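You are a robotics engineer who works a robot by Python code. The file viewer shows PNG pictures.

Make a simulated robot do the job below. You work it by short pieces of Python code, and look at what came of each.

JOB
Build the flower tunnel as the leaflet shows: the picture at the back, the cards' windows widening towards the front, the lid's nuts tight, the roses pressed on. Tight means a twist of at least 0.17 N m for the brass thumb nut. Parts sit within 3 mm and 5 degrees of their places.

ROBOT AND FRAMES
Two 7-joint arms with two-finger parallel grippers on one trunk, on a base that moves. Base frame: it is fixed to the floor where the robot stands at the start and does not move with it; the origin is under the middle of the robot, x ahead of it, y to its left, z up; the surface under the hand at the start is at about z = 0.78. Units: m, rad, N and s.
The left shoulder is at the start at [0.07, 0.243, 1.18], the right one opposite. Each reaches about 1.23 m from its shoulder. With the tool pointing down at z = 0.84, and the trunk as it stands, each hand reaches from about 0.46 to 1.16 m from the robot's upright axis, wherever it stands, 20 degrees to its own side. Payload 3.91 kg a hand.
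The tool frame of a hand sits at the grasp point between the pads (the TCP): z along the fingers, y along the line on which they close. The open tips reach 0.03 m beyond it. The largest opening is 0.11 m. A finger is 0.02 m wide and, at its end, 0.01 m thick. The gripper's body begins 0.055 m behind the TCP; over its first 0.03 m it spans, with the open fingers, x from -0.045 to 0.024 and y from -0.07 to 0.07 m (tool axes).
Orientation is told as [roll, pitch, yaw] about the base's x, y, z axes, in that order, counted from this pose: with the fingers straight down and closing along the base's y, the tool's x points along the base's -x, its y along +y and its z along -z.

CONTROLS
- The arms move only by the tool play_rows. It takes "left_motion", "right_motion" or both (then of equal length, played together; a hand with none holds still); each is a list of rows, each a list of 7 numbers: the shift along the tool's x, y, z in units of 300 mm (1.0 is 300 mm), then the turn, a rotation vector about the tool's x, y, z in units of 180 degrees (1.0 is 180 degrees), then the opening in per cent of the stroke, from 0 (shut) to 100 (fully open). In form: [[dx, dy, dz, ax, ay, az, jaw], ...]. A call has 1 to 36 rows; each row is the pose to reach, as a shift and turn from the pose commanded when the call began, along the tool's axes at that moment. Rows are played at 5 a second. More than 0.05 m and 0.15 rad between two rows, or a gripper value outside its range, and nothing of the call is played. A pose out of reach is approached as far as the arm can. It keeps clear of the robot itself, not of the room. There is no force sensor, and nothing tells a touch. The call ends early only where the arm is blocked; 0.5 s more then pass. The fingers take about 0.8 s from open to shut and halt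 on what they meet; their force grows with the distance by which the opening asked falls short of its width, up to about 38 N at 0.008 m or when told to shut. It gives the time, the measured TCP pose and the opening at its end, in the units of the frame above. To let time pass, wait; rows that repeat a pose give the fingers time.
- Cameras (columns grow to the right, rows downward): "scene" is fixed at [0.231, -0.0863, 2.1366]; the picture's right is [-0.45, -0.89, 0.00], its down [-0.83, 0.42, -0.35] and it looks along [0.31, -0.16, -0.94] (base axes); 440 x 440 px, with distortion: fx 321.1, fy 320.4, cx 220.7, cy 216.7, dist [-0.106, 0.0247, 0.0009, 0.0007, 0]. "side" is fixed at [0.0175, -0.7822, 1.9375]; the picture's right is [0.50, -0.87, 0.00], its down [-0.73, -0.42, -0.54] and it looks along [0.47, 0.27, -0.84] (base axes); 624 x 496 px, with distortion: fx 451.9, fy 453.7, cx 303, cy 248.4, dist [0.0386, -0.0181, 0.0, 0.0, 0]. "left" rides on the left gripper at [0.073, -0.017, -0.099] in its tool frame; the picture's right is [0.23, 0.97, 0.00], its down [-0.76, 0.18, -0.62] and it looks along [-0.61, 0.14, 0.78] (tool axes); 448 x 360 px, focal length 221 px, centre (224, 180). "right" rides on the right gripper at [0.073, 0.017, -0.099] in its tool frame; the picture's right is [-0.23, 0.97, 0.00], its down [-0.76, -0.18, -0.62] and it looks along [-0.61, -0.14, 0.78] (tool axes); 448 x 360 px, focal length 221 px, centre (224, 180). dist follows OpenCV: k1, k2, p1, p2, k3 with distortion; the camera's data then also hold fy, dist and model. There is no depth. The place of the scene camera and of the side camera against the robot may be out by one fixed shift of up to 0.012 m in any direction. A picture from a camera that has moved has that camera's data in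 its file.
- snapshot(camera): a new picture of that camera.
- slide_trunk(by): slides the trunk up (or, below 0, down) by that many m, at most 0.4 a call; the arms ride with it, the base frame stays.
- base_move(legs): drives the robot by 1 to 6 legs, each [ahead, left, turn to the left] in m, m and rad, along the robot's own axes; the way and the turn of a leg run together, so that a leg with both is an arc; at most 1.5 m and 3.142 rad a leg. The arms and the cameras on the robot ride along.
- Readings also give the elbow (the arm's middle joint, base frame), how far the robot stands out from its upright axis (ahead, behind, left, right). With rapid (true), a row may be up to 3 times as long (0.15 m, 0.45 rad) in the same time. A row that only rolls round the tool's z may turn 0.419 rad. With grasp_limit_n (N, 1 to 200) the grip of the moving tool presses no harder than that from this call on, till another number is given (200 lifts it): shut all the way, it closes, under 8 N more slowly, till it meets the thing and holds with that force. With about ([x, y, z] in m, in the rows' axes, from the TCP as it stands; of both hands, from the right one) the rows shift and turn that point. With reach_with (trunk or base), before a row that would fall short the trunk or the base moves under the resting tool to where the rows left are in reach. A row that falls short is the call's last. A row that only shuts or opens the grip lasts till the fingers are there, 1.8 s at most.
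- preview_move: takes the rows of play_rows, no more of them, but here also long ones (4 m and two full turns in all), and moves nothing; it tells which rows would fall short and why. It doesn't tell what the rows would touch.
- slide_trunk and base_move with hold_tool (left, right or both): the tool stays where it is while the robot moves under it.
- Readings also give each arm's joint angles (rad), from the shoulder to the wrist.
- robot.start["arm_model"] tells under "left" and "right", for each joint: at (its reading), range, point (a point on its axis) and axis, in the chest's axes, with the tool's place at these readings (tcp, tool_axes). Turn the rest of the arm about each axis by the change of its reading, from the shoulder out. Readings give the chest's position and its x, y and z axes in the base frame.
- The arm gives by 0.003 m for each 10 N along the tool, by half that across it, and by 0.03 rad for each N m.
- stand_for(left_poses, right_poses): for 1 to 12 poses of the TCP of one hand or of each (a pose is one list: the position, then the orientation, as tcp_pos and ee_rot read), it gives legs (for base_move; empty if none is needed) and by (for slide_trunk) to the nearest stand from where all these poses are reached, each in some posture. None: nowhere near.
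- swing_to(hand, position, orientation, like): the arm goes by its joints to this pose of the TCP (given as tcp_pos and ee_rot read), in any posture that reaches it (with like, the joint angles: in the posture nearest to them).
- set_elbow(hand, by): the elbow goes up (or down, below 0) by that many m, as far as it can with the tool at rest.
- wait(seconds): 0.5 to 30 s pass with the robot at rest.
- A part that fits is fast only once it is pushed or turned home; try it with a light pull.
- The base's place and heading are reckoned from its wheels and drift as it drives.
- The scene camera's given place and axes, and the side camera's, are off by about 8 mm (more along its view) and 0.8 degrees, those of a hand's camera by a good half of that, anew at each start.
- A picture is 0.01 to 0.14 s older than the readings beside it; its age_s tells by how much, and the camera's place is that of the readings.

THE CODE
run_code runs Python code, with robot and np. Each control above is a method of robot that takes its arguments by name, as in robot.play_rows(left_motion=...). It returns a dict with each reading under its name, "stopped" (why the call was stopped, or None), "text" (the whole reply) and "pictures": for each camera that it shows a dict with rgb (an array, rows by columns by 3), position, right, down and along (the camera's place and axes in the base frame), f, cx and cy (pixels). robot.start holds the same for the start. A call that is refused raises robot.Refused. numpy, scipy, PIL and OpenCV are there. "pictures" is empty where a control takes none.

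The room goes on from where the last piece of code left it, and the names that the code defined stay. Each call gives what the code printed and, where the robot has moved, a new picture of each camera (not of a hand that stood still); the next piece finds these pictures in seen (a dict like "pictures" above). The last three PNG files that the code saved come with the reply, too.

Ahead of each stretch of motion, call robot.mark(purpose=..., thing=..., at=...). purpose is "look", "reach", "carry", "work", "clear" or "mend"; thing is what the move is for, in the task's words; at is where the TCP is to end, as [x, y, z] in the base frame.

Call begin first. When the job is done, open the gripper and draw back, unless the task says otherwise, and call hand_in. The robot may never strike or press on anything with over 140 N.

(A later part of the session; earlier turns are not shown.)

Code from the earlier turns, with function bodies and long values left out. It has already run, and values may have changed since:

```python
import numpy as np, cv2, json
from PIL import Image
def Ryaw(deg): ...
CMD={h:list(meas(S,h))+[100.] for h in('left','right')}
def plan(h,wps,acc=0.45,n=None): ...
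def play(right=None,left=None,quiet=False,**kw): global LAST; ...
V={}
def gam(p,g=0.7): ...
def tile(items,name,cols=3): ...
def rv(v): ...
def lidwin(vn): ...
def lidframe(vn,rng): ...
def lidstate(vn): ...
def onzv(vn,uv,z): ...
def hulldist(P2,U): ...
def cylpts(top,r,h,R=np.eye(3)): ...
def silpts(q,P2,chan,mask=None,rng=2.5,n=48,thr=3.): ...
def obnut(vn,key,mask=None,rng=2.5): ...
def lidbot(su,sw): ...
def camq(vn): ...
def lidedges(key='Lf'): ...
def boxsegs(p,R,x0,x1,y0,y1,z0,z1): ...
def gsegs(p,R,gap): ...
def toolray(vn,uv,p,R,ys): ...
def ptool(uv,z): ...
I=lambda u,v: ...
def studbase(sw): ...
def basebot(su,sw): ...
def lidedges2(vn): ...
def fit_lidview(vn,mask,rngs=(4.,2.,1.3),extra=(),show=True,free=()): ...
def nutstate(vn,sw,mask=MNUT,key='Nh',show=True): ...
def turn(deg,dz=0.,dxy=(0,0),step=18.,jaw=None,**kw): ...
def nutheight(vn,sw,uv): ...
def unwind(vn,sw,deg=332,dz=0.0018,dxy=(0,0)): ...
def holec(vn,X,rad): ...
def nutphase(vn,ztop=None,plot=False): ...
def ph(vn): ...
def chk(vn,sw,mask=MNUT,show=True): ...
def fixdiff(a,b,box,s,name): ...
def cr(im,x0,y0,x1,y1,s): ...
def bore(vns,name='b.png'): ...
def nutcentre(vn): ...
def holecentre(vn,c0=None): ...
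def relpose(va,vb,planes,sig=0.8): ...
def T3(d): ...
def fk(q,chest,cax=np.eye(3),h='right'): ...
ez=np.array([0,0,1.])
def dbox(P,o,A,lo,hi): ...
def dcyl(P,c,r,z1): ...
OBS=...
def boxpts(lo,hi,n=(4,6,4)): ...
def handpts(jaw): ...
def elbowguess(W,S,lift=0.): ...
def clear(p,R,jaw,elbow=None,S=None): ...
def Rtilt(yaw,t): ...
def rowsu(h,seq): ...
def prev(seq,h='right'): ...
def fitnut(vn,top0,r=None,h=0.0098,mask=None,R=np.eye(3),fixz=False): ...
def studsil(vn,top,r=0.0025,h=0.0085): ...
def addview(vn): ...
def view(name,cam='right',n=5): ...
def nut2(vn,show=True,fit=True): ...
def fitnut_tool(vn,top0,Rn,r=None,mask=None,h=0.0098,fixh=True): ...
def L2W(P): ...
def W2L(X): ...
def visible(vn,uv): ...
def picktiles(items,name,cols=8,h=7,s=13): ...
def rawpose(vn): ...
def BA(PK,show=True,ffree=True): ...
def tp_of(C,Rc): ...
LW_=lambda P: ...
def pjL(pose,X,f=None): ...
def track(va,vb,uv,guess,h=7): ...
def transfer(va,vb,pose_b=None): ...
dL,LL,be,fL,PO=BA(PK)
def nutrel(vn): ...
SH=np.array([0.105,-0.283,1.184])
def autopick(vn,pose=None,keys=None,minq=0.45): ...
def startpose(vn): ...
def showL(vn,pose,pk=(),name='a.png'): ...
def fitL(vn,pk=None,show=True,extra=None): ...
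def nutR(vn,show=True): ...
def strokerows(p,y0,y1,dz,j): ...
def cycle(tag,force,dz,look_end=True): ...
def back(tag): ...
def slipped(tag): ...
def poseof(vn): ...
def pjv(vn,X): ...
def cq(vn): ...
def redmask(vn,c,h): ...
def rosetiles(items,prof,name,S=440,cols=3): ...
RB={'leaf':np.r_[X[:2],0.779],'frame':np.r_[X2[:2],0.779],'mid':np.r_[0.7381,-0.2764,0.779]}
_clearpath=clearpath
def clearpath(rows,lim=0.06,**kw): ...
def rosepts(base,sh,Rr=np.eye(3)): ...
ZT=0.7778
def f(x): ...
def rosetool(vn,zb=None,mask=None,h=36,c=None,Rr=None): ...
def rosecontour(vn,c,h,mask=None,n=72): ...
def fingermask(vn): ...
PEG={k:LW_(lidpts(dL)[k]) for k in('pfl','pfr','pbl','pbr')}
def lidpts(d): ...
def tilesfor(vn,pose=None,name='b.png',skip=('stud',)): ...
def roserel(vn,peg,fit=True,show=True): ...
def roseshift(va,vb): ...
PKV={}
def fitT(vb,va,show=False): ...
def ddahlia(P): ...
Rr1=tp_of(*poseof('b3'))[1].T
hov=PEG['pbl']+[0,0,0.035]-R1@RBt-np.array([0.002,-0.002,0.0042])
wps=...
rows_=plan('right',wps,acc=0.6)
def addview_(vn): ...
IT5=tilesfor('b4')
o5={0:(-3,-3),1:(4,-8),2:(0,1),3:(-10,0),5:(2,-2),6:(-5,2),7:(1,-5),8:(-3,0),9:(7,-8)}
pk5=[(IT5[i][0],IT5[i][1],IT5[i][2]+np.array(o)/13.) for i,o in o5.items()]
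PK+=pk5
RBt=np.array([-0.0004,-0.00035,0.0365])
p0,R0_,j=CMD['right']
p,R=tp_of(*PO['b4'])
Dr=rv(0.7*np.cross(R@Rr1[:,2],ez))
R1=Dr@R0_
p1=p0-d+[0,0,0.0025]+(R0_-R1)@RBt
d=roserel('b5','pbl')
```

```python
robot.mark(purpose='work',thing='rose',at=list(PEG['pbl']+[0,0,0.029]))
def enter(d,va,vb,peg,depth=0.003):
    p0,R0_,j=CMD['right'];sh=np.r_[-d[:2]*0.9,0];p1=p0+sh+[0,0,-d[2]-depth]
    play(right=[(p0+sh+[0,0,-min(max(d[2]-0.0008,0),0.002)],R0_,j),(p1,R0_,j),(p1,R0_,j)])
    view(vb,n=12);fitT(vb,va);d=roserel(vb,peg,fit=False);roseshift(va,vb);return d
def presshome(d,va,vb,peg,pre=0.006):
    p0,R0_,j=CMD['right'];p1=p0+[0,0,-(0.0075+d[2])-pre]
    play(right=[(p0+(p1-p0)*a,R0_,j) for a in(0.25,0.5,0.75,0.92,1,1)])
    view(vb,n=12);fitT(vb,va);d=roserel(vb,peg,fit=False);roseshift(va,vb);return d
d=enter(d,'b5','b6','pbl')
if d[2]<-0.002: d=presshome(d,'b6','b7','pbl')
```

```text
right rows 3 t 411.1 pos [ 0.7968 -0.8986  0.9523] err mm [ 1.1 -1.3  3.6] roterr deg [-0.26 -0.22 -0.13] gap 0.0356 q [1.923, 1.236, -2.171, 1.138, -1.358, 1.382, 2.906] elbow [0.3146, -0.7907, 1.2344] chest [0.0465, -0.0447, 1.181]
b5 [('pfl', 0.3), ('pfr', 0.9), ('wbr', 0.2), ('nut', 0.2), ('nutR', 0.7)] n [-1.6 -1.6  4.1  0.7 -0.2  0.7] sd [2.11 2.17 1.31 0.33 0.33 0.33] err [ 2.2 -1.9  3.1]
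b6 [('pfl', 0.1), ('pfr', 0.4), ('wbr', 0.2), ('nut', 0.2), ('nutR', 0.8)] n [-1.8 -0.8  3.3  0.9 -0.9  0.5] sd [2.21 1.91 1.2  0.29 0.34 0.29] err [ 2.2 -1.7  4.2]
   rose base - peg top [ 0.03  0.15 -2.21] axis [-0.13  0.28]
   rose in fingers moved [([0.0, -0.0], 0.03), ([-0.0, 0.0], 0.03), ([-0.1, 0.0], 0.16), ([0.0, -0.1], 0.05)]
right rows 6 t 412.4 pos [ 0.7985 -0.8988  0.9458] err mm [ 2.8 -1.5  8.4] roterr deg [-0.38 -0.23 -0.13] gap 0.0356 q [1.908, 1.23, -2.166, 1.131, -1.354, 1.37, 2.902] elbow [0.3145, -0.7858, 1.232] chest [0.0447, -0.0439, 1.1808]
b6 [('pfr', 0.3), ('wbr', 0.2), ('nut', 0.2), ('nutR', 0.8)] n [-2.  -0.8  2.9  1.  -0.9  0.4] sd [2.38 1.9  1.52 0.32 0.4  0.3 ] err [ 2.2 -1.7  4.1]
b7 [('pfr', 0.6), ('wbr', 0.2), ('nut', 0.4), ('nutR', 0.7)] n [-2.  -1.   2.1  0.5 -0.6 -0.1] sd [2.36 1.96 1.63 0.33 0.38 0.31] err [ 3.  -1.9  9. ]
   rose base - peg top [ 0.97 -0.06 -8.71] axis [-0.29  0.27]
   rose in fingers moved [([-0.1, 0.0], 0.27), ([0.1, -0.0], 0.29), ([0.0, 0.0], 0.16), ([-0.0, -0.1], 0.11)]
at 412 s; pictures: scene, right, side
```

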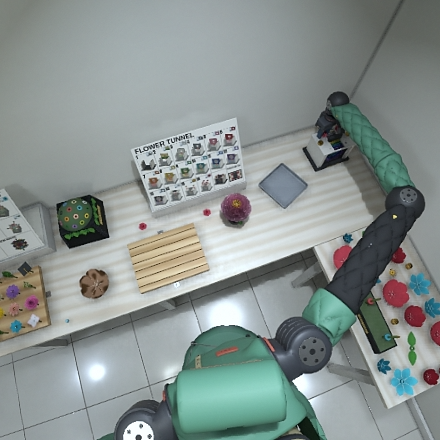

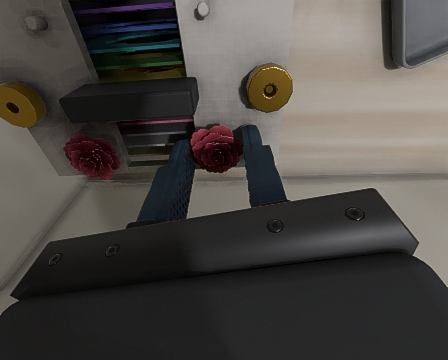

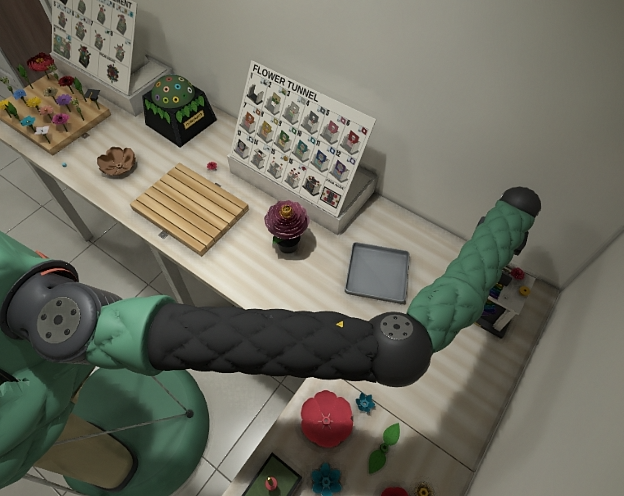

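```python
def pulltest(va,vb,peg,free=0.004,pull=0.0015):
    p0,R0_,j=CMD['right'];e=tp_of(*PO[va])[0][2]-p0[2];p1=p0+[0,0,e-free+pull]
    play(right=[(p0+(p1-p0)*a,R0_,j) for a in(0.45,0.8,1,1)])
    view(vb,n=12);fitT(vb,va);roserel(va,peg,fit=False);d=roserel(vb,peg,fit=False);roseshift(va,vb);return d
d=pulltest('b7','b8','pbl')
OBS['roseBL']=lambda P:dcyl(P,PEG['pbl'][:2],0.019,LL[3]+0.02)
RB['leaf']=np.array([0.8065,0.0068,ZT]);RB['mid']=np.array([0.738,-0.2762,ZT])
for nm in('leaf','mid'):
    out=[]
    for t in(0,10,20):
        for yaw in range(-180,180,10):
            for sg in((1,) if t==0 else(1,-1)):
                R=Rtilt(yaw,sg*t);p=RB[nm]+[0,0,0.012]-0.024*R[:,2];c=_clearpath([(p+[0,0,s],R,44) for s in(0,0.02,0.04,0.06,0.09,0.12)],S=SH)
                k=min(c,key=lambda k:c[k][0]);out.append((c[k][0],yaw,sg*t,k,c[k][1]))
    print(nm,'upright',[o for o in out if o[2]==0]);print(nm,'best',sorted(out,reverse=True)[:8])
```

```text
right rows 4 t 413.3 pos [ 0.7986 -0.8989  0.9458] err mm [ 2.9 -1.6  1.9] roterr deg [-0.04 -0.09 -0.02] gap 0.0356 q [1.909, 1.232, -2.164, 1.133, -1.354, 1.377, 2.904] elbow [0.3141, -0.7862, 1.2302] chest [0.0463, -0.0467, 1.1802]
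b7 [('pfr', 0.6), ('wbr', 0.2), ('nut', 0.4), ('nutR', 0.7)] n [-2.  -1.   2.1  0.5 -0.6 -0.1] sd [2.36 1.96 1.63 0.33 0.38 0.31] err [ 3.  -1.9  9. ]
b8 [('pfr', 0.6), ('wbr', 0.4), ('nut', 0.4), ('nutR', 0.5)] n [-1.9 -1.4  2.7  1.5 -0.1  0.4] sd [2.31 2.09 1.67 0.35 0.38 0.31] err [ 3.  -2.   2.5]
   rose base - peg top [ 0.97 -0.06 -8.71] axis [-0.29  0.27]
   rose base - peg top [ 0.97 -0.14 -8.66] axis [-0.23  0.18]
   rose in fingers moved [([0.1, 0.2], 0.36), ([0.0, -0.0], 0.03), ([0.1, 0.0], 0.15), ([0.0, -0.0], 0.03)]
leaf upright [(9, -180, 0, 'leaflet', 'housing'), (9, -170, 0, 'leaflet', 'housing'), (10, -160, 0, 'plinth', 'housing'), (5, -150, 0, 'leaflet', 'housing'), (7, -140, 0, 'leaflet', 'housing'), (10, -130, 0, 'plinth', 'housing'), (15, -120, 0, 'plinth', 'housing'), (23, -110, 0, 'plinth', 'housing'), (23, -100, 0, 'plinth', 'bump'), (24, -90, 0, 'plinth', 'bump'), (25, -80, 0, 'plinth', 'bump'), (25, -70, 0, 'plinth', 'bump'), (23, -60, 0, 'plinth', 'bump'), (25, -50, 0, 'plinth', 'bump'), (27, -40, 0, 'plinth', 'housing'), (20, -30, 0, 'plinth', 'housing'), (12, -20, 0, 'leaflet', 'housing'), (4, -10, 0, 'leaflet', 'housing'), (9, 0, 0, 'leaflet', 'housing'), (9, 10, 0, 'leaflet', 'housing'), (10, 20, 0, 'plinth', 'housing'), (5, 30, 0, 'leaflet', 'housing'), (7, 40, 0, 'leaflet', 'housing'), (10, 50, 0, 'plinth', 'housing'), (15, 60, 0, 'plinth', 'housing'), (23, 70, 0, 'plinth', 'housing'), (33, 80, 0, 'plinth', 'housing'), (21, 90, 0, 'leaflet', 'camera'), (6, 100, 0, 'leaflet', 'camera'), (1, 110, 0, 'leaflet', 'camera'), (0, 120, 0, 'leaflet', 'camera'), (0, 130, 0, 'leaflet', 'camera'), (0, 140, 0, 'leaflet', 'camera'), (0, 150, 0, 'leaflet', 'camera'), (7, 160, 0, 'leaflet', 'camera'), (4, 170, 0, 'leaflet', 'housing')]
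leaf best [(50, -60, 20, 'plinth', 'finger'), (48, 80, -20, 'plinth', 'finger'), (46, -50, 20, 'plinth', 'finger'), (46, -70, 20, 'pot', 'camera'), (42, 90, -20, 'leaflet', 'camera'), (42, 80, -10, 'leaflet', 'camera'), (42, 70, -20, 'plinth', 'finger'), (41, -70, 10, 'plinth', 'bump')]
mid upright [(0, -180, 0, 'leaflet', 'camera'), (0, -170, 0, 'leaflet', 'camera'), (0, -160, 0, 'leaflet', 'camera'), (0, -150, 0, 'leaflet', 'camera'), (0, -140, 0, 'leaflet', 'camera'), (0, -130, 0, 'leaflet', 'camera'), (0, -120, 0, 'leaflet', 'camera'), (0, -110, 0, 'leaflet', 'housing'), (0, -100, 0, 'leaflet', 'housing'), (0, -90, 0, 'leaflet', 'housing'), (0, -80, 0, 'leaflet', 'housing'), (-3, -70, 0, 'dahlia', 'housing'), (-6, -60, 0, 'dahlia', 'housing'), (-4, -50, 0, 'dahlia', 'housing'), (-1, -40, 0, 'dahlia', 'housing'), (-1, -30, 0, 'dahlia', 'housing'), (-5, -20, 0, 'dahlia', 'housing'), (-5, -10, 0, 'dahlia', 'housing'), (0, 0, 0, 'dahlia', 'housing'), (9, 10, 0, 'dahlia', 'forearm'), (2, 20, 0, 'dahlia', 'camera'), (-12, 30, 0, 'dahlia', 'camera'), (-22, 40, 0, 'dahlia', 'camera'), (-26, 50, 0, 'dahlia', 'camera'), (-27, 60, 0, 'dahlia', 'camera'), (-30, 70, 0, 'dahlia', 'camera'), (-32, 80, 0, 'dahlia', 'camera'), (-22, 90, 0, 'dahlia', 'camera'), (-8, 100, 0, 'dahlia', 'camera'), (-3, 110, 0, 'dahlia', 'housing'), (-6, 120, 0, 'dahlia', 'housing'), (-4, 130, 0, 'dahlia', 'housing'), (-1, 140, 0, 'dahlia', 'housing'), (-1, 150, 0, 'dahlia', 'housing'), (-5, 160, 0, 'dahlia', 'housing'), (-5, 170, 0, 'dahlia', 'housing')]
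mid best [(9, 10, 0, 'dahlia', 'forearm'), (8, 120, -20, 'leaflet', 'housing'), (8, -60, 20, 'leaflet', 'housing'), (4, 130, -20, 'dahlia', 'housing'), (4, -50, 20, 'dahlia', 'housing'), (2, 110, -20, 'leaflet', 'housing'), (2, 20, 0, 'dahlia', 'camera'), (2, -70, 20, 'leaflet', 'housing')]
at 413 s; pictures: scene, side
```

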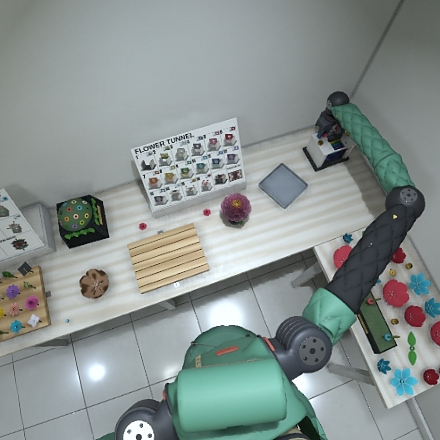

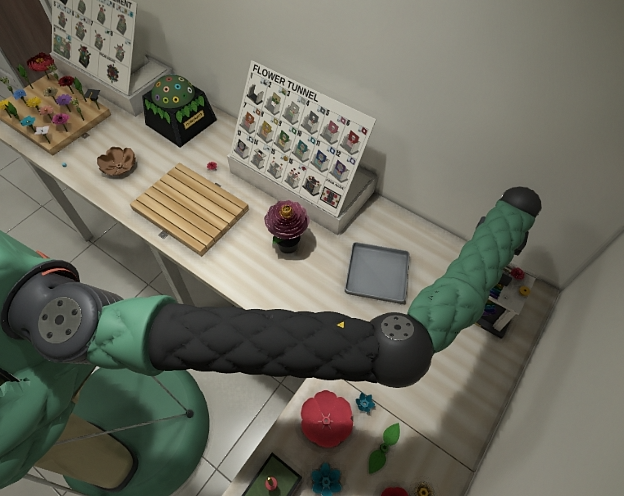

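```python
gL=RB['leaf']+[0,0,0.036];EL=np.array([0.002,-0.001,0.001]);hov=gL+[0,0,0.05]-EL
p0,R0_,_=CMD['right'];CMD['right'][2]=42.
wps=[dict(p=p0+[-0.002,0.002,0.06],yaw=-352,v=0.16,r=0.03),
     dict(p=[0.735,-0.64,1.04],yaw=-265,r=0.1,j=46.),
     dict(p=[0.70,-0.32,1.045],yaw=-170,r=0.1),
     dict(p=[0.745,-0.02,0.98],yaw=-92,r=0.08),
     dict(p=hov+[-0.003,0.003,0.025],yaw=-72,r=0.02),
     dict(p=hov,yaw=-70,v=0.16)]
rows_=plan('right',wps,acc=0.7);CMD['right'][2]=0.
print(len(rows_),clearpath(rows_[2:]),clearpath([(gL,Ryaw(-70),46)],lim=0.1));prev(rows_+[(gL,Ryaw(-70),46.)])
for k,ys in(('pfr',(-20,-25,-30)),('pfl',(-12,-17,-22))):
    for y in ys: print(k,y,clearpath([(PEG[k]+[0,0,0.029],Ryaw(y),40)],lim=0.03))
```

```text
39 {'leaflet': (43, 'bump', 36), 'plinth': (58, 'finger', 36), 'dahlia': (54, 'finger', 21), 'handle': (41, 'finger', 0), 'nutL': (51, 'finger', 0), 'roseBL': (44, 'finger', 0)} {'leaflet': (30, 'bump', 0), 'plinth': (25, 'bump', 0), 'dahlia': (57, 'forearm', 0), 'pot': (68, 'camera', 0)}
every row is in reach
pfr -20 {'frame': (7, 'finger', 0), 'handle': (11, 'finger', 0), 'nutR': (22, 'finger', 0)}
pfr -25 {'frame': (7, 'finger', 0), 'handle': (9, 'finger', 0), 'nutR': (24, 'finger', 0)}
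pfr -30 {'frame': (7, 'finger', 0), 'handle': (6, 'finger', 0), 'nutR': (26, 'finger', 0)}
pfl -12 {'frame': (7, 'finger', 0), 'handle': (24, 'finger', 0), 'nutL': (12, 'finger', 0)}
pfl -17 {'frame': (7, 'finger', 0), 'handle': (26, 'finger', 0), 'nutL': (9, 'finger', 0)}
pfl -22 {'frame': (7, 'finger', 0), 'handle': (28, 'finger', 0), 'nutL': (7, 'finger', 0)}
at 413 s; pictures: scene, side
```

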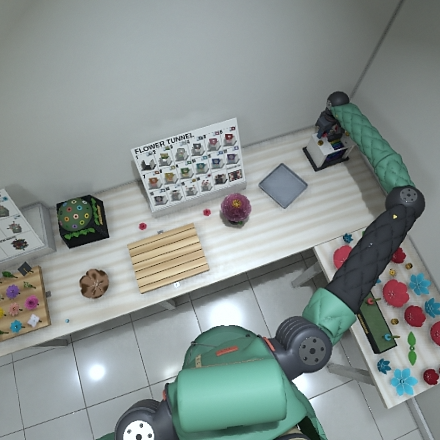

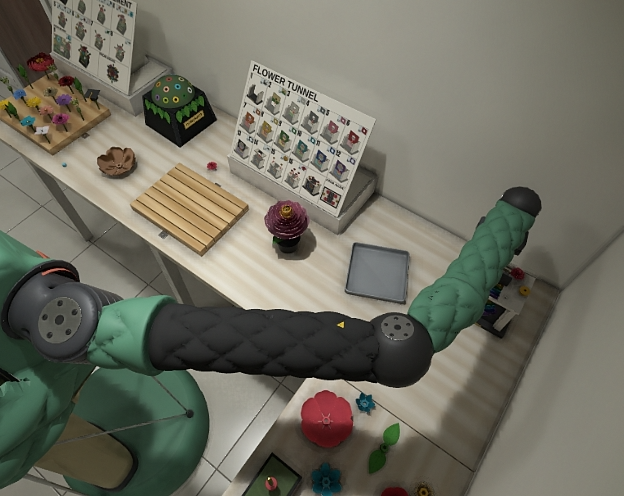

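```python
CMD['right'][2]=42.
wps[1]['yaw']=-272;wps[2]['yaw']=-185;wps[3]['yaw']=-115;wps[4]['yaw']=-98;wps[5]['yaw']=-95
rows_=plan('right',wps,acc=0.7);CMD['right'][2]=0.
print(len(rows_),clearpath(rows_[2:]),clearpath([(gL,Ryaw(-95),46)],lim=0.1))
robot.mark(purpose='clear',thing='rose',at=list(p0+[0,0,0.06]))
play(right=[(p0,R0_,42.)])
view('b9',n=12);fitT('b9','b8')
robot.mark(purpose='reach',thing='rose',at=list(gL))
play(right=rows_)
view('c1',n=12);b,bs_=rosetool('c1')
print(tp_of(*poseof('c1'))[0]-CMD['right'][0])
Image.fromarray(cr(gam(V['b9']),40,60,340,220,4)).save('a.png')
```

```text
36 {'leaflet': (44, 'housing', 31), 'plinth': (47, 'finger', 31), 'dahlia': (51, 'finger', 20), 'handle': (41, 'finger', 0), 'nutL': (51, 'finger', 0), 'roseBL': (44, 'finger', 0)} {'leaflet': (28, 'bump', 0), 'plinth': (23, 'bump', 0), 'dahlia': (57, 'forearm', 0), 'pot': (71, 'camera', 0)}
right rows 1 t 413.9 pos [ 0.7978 -0.8992  0.9471] err mm [ 2.1 -1.9  3.2] roterr deg [ 0.06  0.04 -0.02] gap 0.0461 q [1.909, 1.232, -2.164, 1.131, -1.353, 1.379, 2.902] elbow [0.3135, -0.7895, 1.2324] chest [0.0463, -0.0464, 1.1804]
b8 [('pfr', 0.6), ('wbr', 0.4), ('nut', 0.4), ('nutR', 0.5)] n [-1.9 -1.4  2.7  1.5 -0.1  0.4] sd [2.31 2.09 1.67 0.35 0.38 0.31] err [ 3.  -2.   2.5]
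b9 [('pfr', 0.7), ('wbr', 0.4), ('nut', 0.4), ('nutR', 0.7)] n [-2.  -0.9  1.6  1.  -1.4 -0.4] sd [2.43 1.98 1.58 0.33 0.4  0.32] err [ 3.3 -2.1  3.9]
right rows 36 t 422.3 pos [0.8095 0.0067 0.8646] err mm [ 5.  -1.1  1.8] roterr deg [-0.18 -0.04 -0.23] gap 0.0505 q [1.662, 0.353, -1.92, 1.653, -1.517, 1.243, -0.202] elbow [0.6334, -0.4406, 1.2159] chest [0.0477, -0.0389, 1.1814]
c1 n 72 base in tool [-0.64 -4.55 87.04] mean -0.41 sd 0.90 | by size [-2.08 -5.09 90.81]
[ 0.0017 -0.0011  0.002 ]
at 422 s; pictures: scene, right, side, b.png, a.png
```

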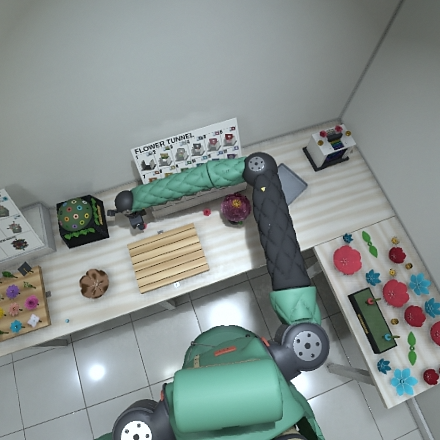

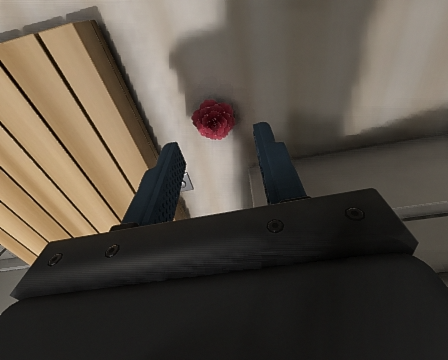

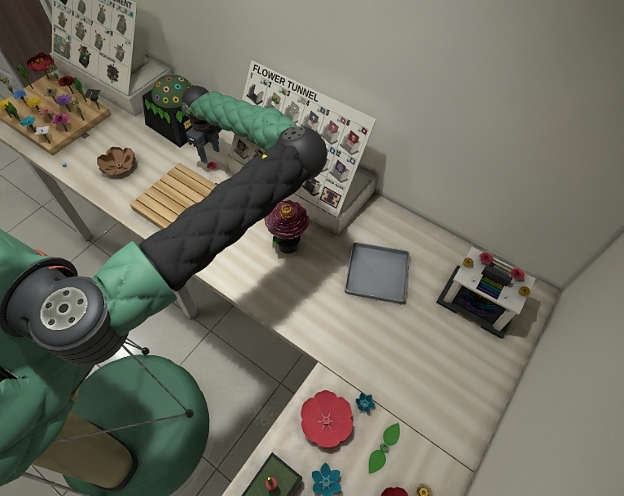

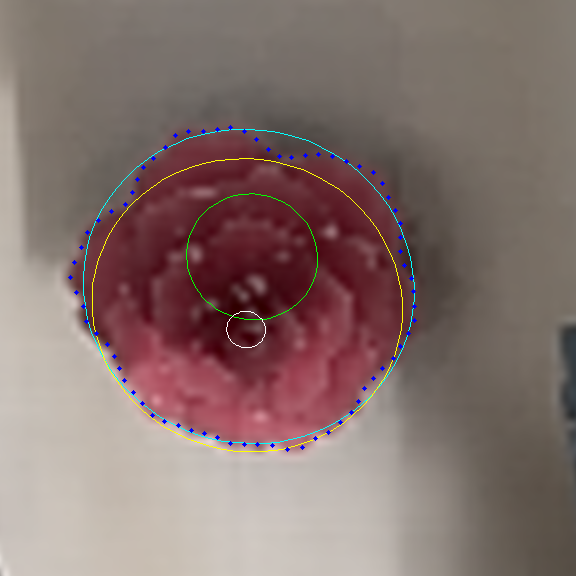

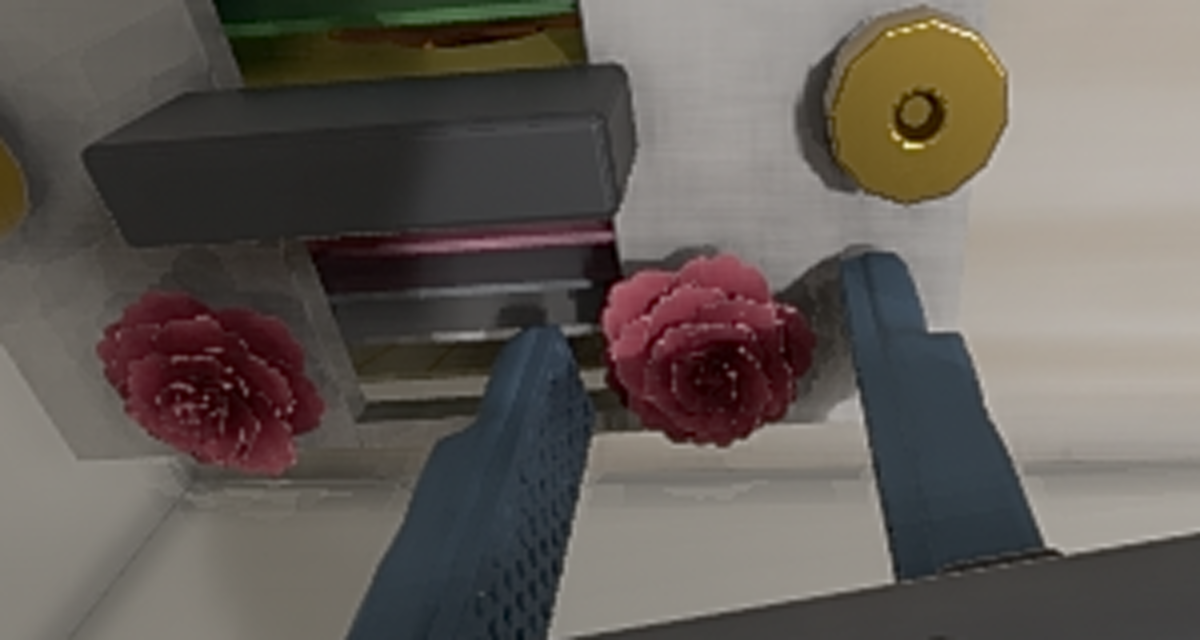

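```python
p0,R0_,j=CMD['right'];b=np.array([-0.0009,-0.0044,0.0872]);tg=p0+R0_@(b-[0,0,0.037])
rows_=plan('right',[dict(p=p0+R0_@[b[0]*0.9,b[1]*0.9,0.022],v=0.1,r=0.012),dict(p=tg,v=0.1)])
play(right=rows_)
view('c2',n=12);b2,bs2=rosetool('c2')
tile([(V[v],218,148,36,8) for v in['b2','c2']],'a.png',cols=2)
```

```text
right rows 4 t 423.6 pos [0.8052 0.003  0.8132] err mm [ 5.2 -4.3  0.6] roterr deg [-0.18 -0.04 -0.23] gap 0.0505 q [1.62, 0.337, -1.967, 1.637, -1.557, 1.185, -0.19] elbow [0.6299, -0.436, 1.1969] chest [0.048, -0.04, 1.1821]
c2 n 72 base in tool [ 0.47  1.19 35.58] mean -0.54 sd 1.35 | by size [-0.98  0.76 38.36]
at 424 s; pictures: scene, right, side, b.png, a.png
```

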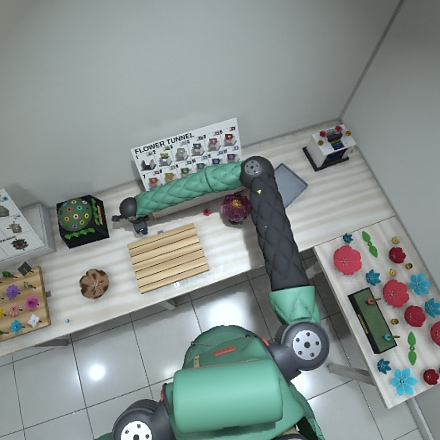

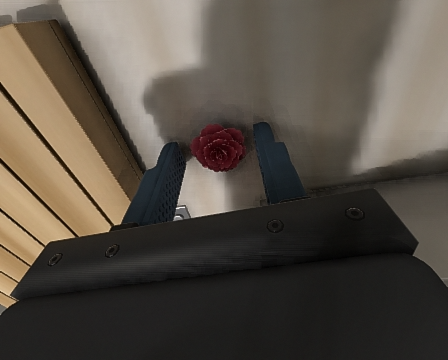

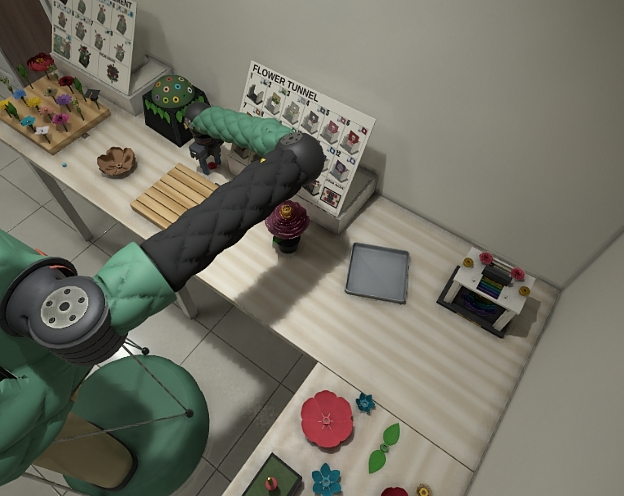

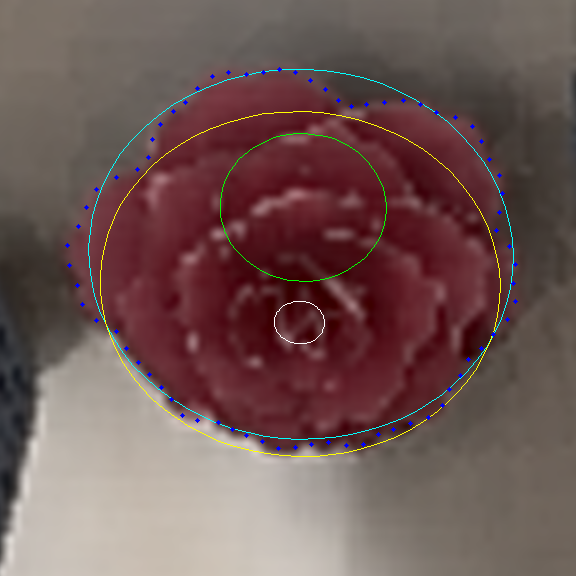

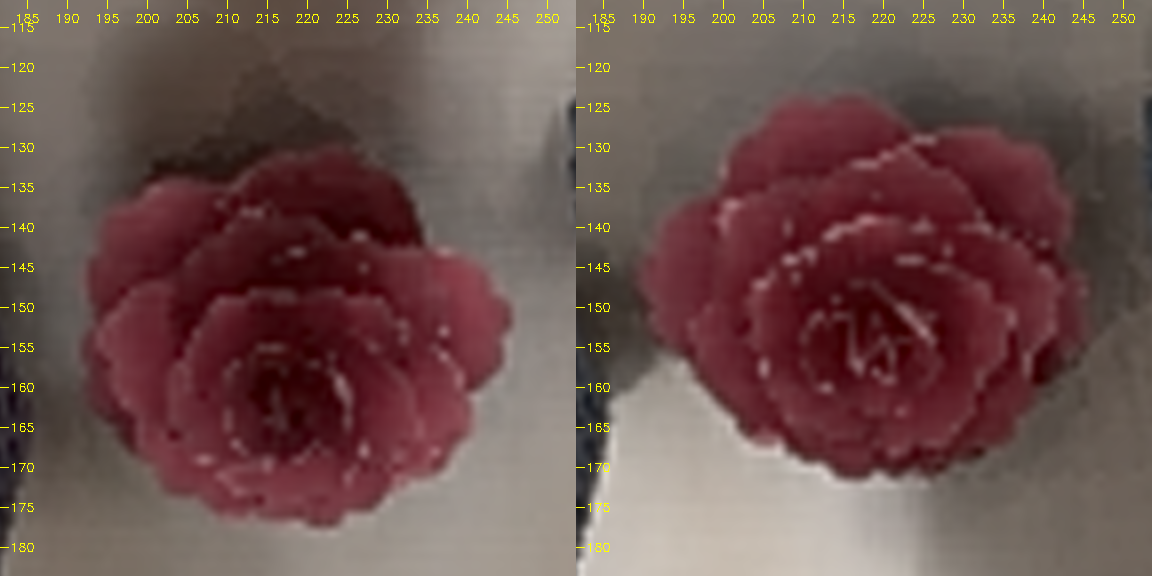

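```python
p0,R0_,j=CMD['right'];p1=p0+R0_@np.array([0.0006,0.0014,-0.0003])
play(right=[(p1,R0_,46.),(p1,R0_,0.)],grasp_limit_n=20)
view('c3',n=12);Rr1=tp_of(*poseof('c3'))[1].T
b3,_=rosetool('c3',mask=fingermask('c3'))
tile([(V[v],218,148,36,8) for v in['a3','c3']],'a.png',cols=2)
p0,R0_,j=CMD['right']
for yw in(-22,-25,-28):
    R1=Ryaw(yw);hov=PEG['pfr']+[0,0,0.035]-R1@RBt-np.array([0.0012,-0.0015,0.004])
    wps=[dict(p=p0+[-0.012,0.004,0.12],yaw=-92,r=0.06,v=0.2),dict(p=[0.71,-0.28,1.05],yaw=-70,r=0.1),dict(p=[0.70,-0.75,1.03],yaw=-35,r=0.1),dict(p=hov,R=R1)]
    rows_=plan('right',wps,acc=0.6);print(yw,len(rows_),clearpath([(p+[0.003,-0.003,-0.004],R,30) for p,R,_ in rows_]));prev(rows_+[(hov-[0,0,0.049],R1,0.)])
```

```text
right rows 2 t 425.3 pos [0.8066 0.0061 0.8133] err mm [ 5.1 -1.7  0.4] roterr deg [-0.45  0.15 -0.05] gap 0.0334 q [1.618, 0.333, -1.965, 1.63, -1.552, 1.19, -0.197] elbow [0.6308, -0.4304, 1.1937] chest [0.0481, -0.0399, 1.1821]
c3 n 51 base in tool [-1.31 -0.12 35.41] mean -0.75 sd 1.03 | by size [-3.65 -1.14 39.8 ]
-22 27 {'leaflet': (29, 'bump', 0), 'plinth': (29, 'bump', 0), 'dahlia': (50, 'finger', 12), 'rightwall': (57, 'housing', 26), 'frame': (41, 'finger', 26), 'handle': (18, 'finger', 26), 'nutL': (50, 'finger', 23), 'nutR': (35, 'finger', 26), 'roseBR': (45, 'finger', 26), 'roseBL': (54, 'finger', 24)}
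every row is in reach
-25 27 {'leaflet': (29, 'bump', 0), 'plinth': (29, 'bump', 0), 'dahlia': (50, 'finger', 12), 'rightwall': (57, 'housing', 26), 'frame': (41, 'finger', 26), 'handle': (17, 'finger', 26), 'nutL': (50, 'finger', 23), 'nutR': (36, 'finger', 26), 'roseBR': (44, 'finger', 26), 'roseBL': (53, 'finger', 24)}
every row is in reach
-28 27 {'leaflet': (29, 'bump', 0), 'plinth': (29, 'bump', 0), 'dahlia': (50, 'finger', 12), 'rightwall': (57, 'housing', 26), 'frame': (41, 'finger', 26), 'handle': (17, 'finger', 26), 'nutL': (50, 'finger', 23), 'nutR': (36, 'finger', 26), 'roseBR': (43, 'finger', 26), 'roseBL': (53, 'finger', 24)}
every row is in reach
at 425 s; pictures: scene, right, side, b.png, a.png
```

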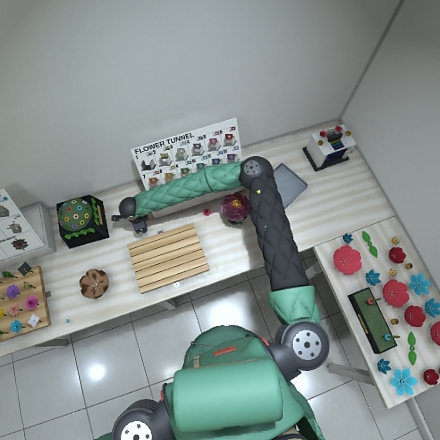

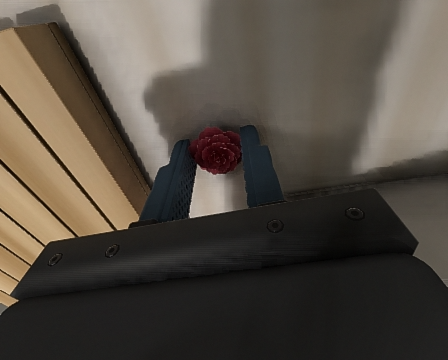

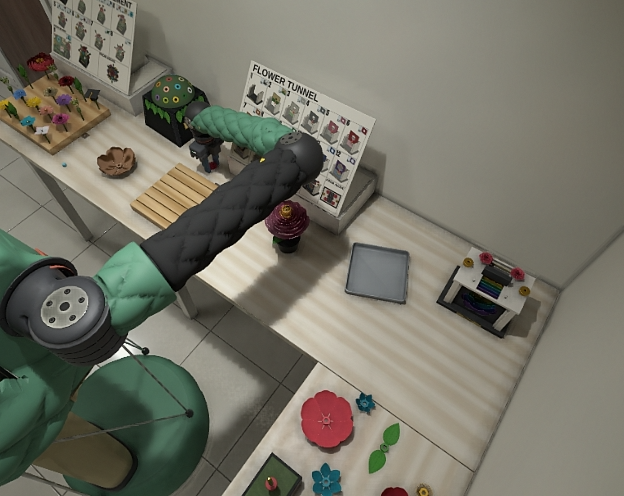

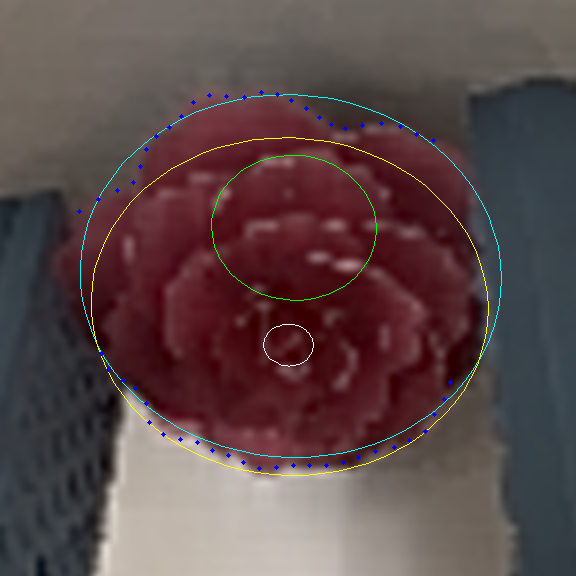

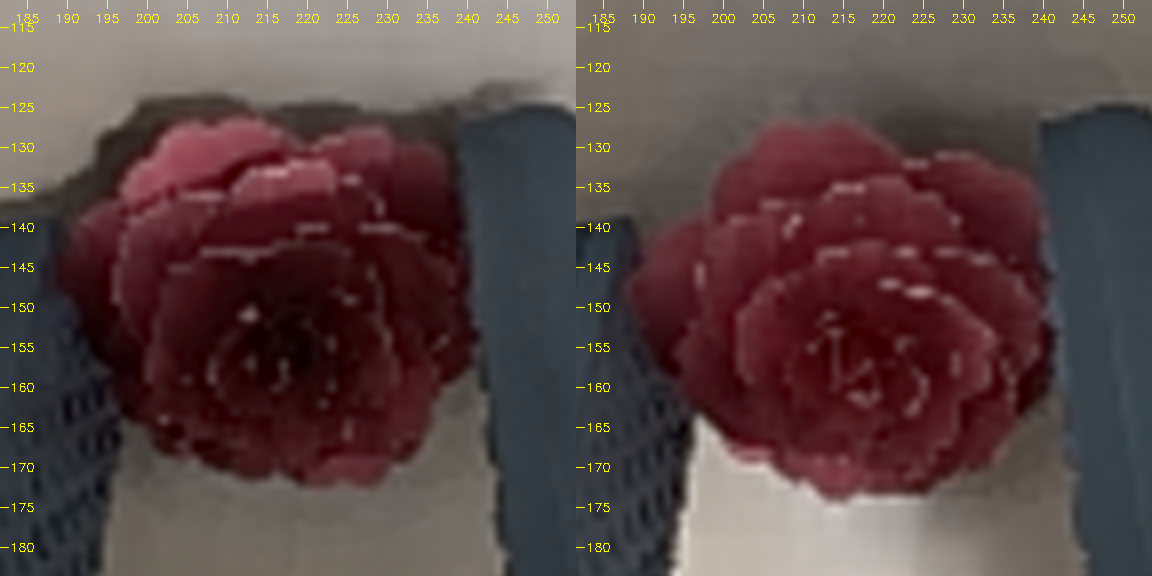

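```python
RBt=np.array([-0.0003,-0.00035,0.0357])
R1=Ryaw(-26);hov=PEG['pfr']+[0,0,0.035]-R1@RBt-np.array([0.0012,-0.0015,0.004]);wps[-1]=dict(p=hov,R=R1)
rows_=plan('right',wps,acc=0.6)
robot.mark(purpose='carry',thing='rose',at=list(PEG['pfr']+[0,0,0.028]))
play(right=rows_)
view('c4',n=12);p,R=fitL('c4');roseshift('c3','c4');IT6=tilesfor('c4')
tile([(V[v],218,148,36,8) for v in['a4','c4']],'c.png',cols=2)
```

```text
right rows 27 t 431.9 pos [ 0.7171 -0.9773  0.9916] err mm [ 1.3 -1.5  6.3] roterr deg [-0.26 -0.   -0.07] gap 0.0334 q [1.861, 1.393, -1.937, 1.148, -1.496, 1.51, -2.943] elbow [0.2366, -0.8127, 1.2067] chest [0.0455, -0.0459, 1.1832]
c4 [('pfl', 0.1), ('wfl', 0.4), ('pfr', 0.2), ('wfr', 0.4), ('cbl', 0.6), ('nut', 0.1)] n [-1.8  1.3  2.1  1.3 -0.7  0.1] sd [2.24 2.05 1.61 0.39 0.45 0.39] err [ 3.1 -2.1  5.7]
   rose in fingers moved [([0.3, 0.6], 0.76), ([1.0, -0.6], 0.65), ([0.0, -0.2], 0.65), ([-4.9, 4.7], 0.64)]
[(0, 'pfl'), (1, 'sfl'), (2, 'wfl'), (3, 'pfr'), (4, 'cfr'), (5, 'sfr'), (6, 'wfr'), (7, 'pbl'), (8, 'cbl'), (9, 'sbl'), (10, 'wbl'), (11, 'sbr'), (12, 'nut')]
at 432 s; pictures: scene, right, side, a.png, b.png, c.png
```

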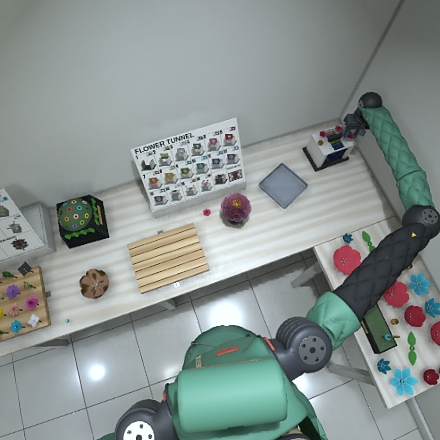

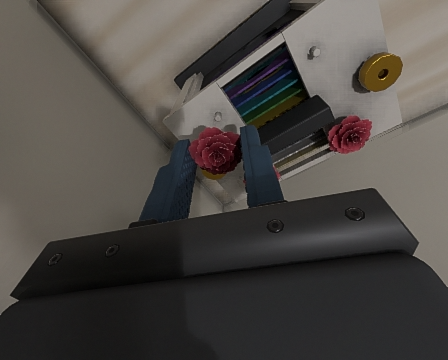

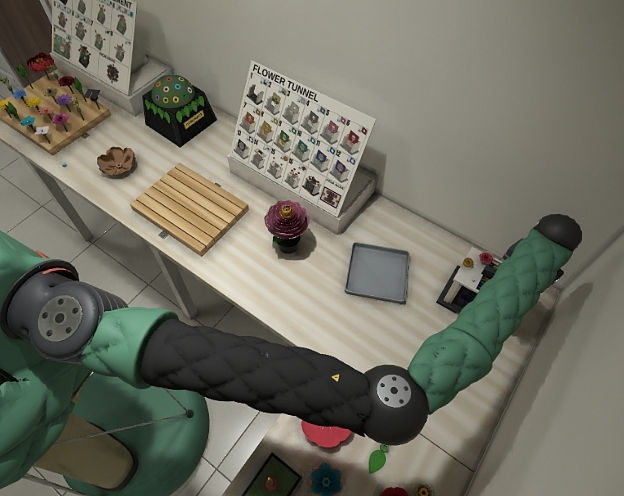

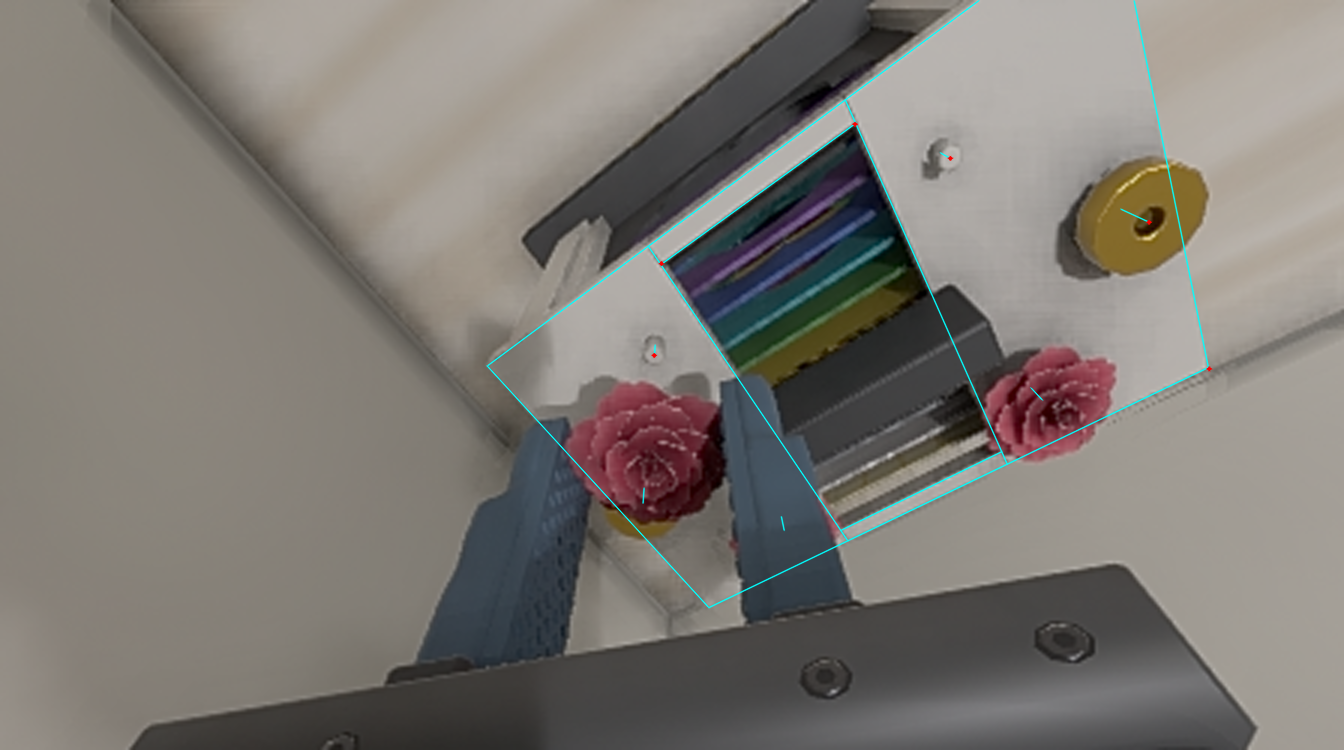

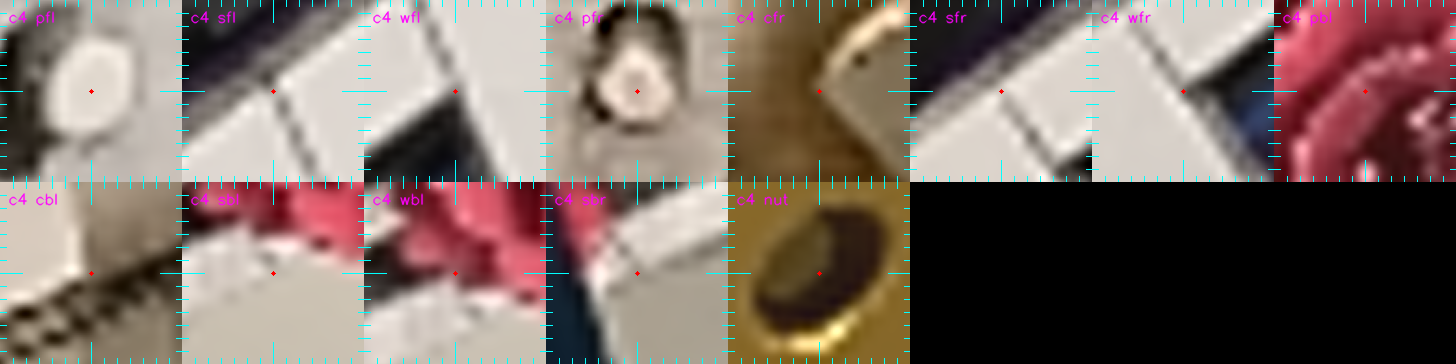

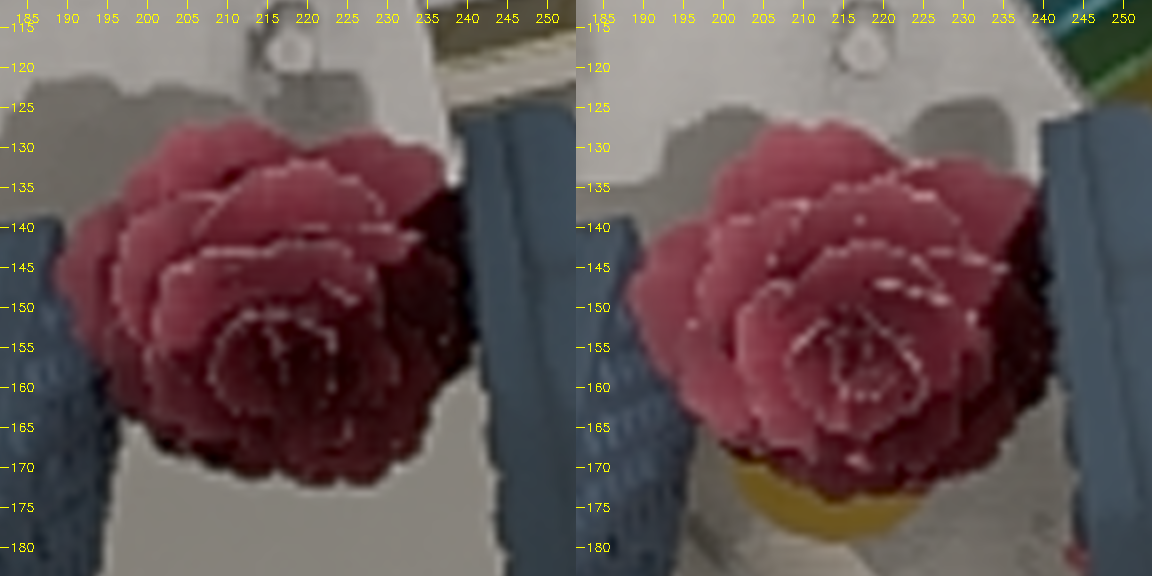

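```python
o6={0:(1,-5),1:(-1,-7),2:(4,-3),3:(-2,-4),4:(1,-1),5:(0,0),6:(0,-3),8:(-7,1),11:(-1,-5),12:(2,-1)}
pk6=[(IT6[i][0],IT6[i][1],IT6[i][2]+np.array(o)/13.) for i,o in o6.items()]
fitL('c4',pk6,show=False);PK+=pk6;PKV['c4']=pk6
d=roserel('c4','pfr',fit=False)
def lower(d,va,vb,peg):
    p0,R0_,j=CMD['right'];p,R=tp_of(*PO[va]);Dr=rv(0.7*np.cross(R@Rr1[:,2],ez));R1=Dr@R0_;p1=p0-d+[0,0,0.003]+(R0_-R1)@RBt
    play(right=plan('right',[dict(p=p1,R=R1,v=0.08)])+[(p1,R1,j)])
    view(vb,n=12);d=roserel(vb,peg);roseshift(va,vb);return d
d=lower(d,'c4','c5','pfr')
```

```text
c4 [('pfl', 0.2), ('sfl', 0.3), ('wfl', 0.2), ('pfr', 0.2), ('cfr', 0.2), ('sfr', 0.2), ('wfr', 0.0), ('cbl', 0.4), ('sbr', 0.2), ('nut', 0.2)] n [-0.7 -0.8  2.8  1.  -1.  -0. ] sd [1.81 1.8  1.18 0.33 0.38 0.3 ] err [ 3.1 -2.3  5.7]
   rose base - peg top [ 1.96 -0.99 36.71] axis [0.21 0.  ]
right rows 4 t 433.1 pos [ 0.7175 -0.9769  0.955 ] err mm [ 3.7 -2.1  3.4] roterr deg [-0.26  0.14 -0.07] gap 0.0334 q [1.806, 1.393, -1.943, 1.148, -1.48, 1.452, -2.943] elbow [0.2383, -0.8107, 1.2007] chest [0.0456, -0.046, 1.1832]
c5 [('pfl', 0.2), ('sfl', 0.9), ('wfl', 0.2), ('cfr', 0.4), ('sfr', 3.8), ('wfr', 0.4), ('cbl', 0.5), ('nut', 0.8)] n [-1.6  1.   2.3  1.  -0.5  0.5] sd [1.97 1.86 1.27 0.29 0.34 0.32] err [ 3.8 -3.4  3.8]
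   rose base - peg top [ 0.59 -1.16  1.12] axis [0.22 0.12]
   rose in fingers moved [([-0.0, -0.0], 0.1), ([0.1, 0.0], 0.23), ([-0.1, 0.0], 0.32), ([0.0, -0.3], 0.62)]
at 433 s; pictures: scene, right, side, a.png
```

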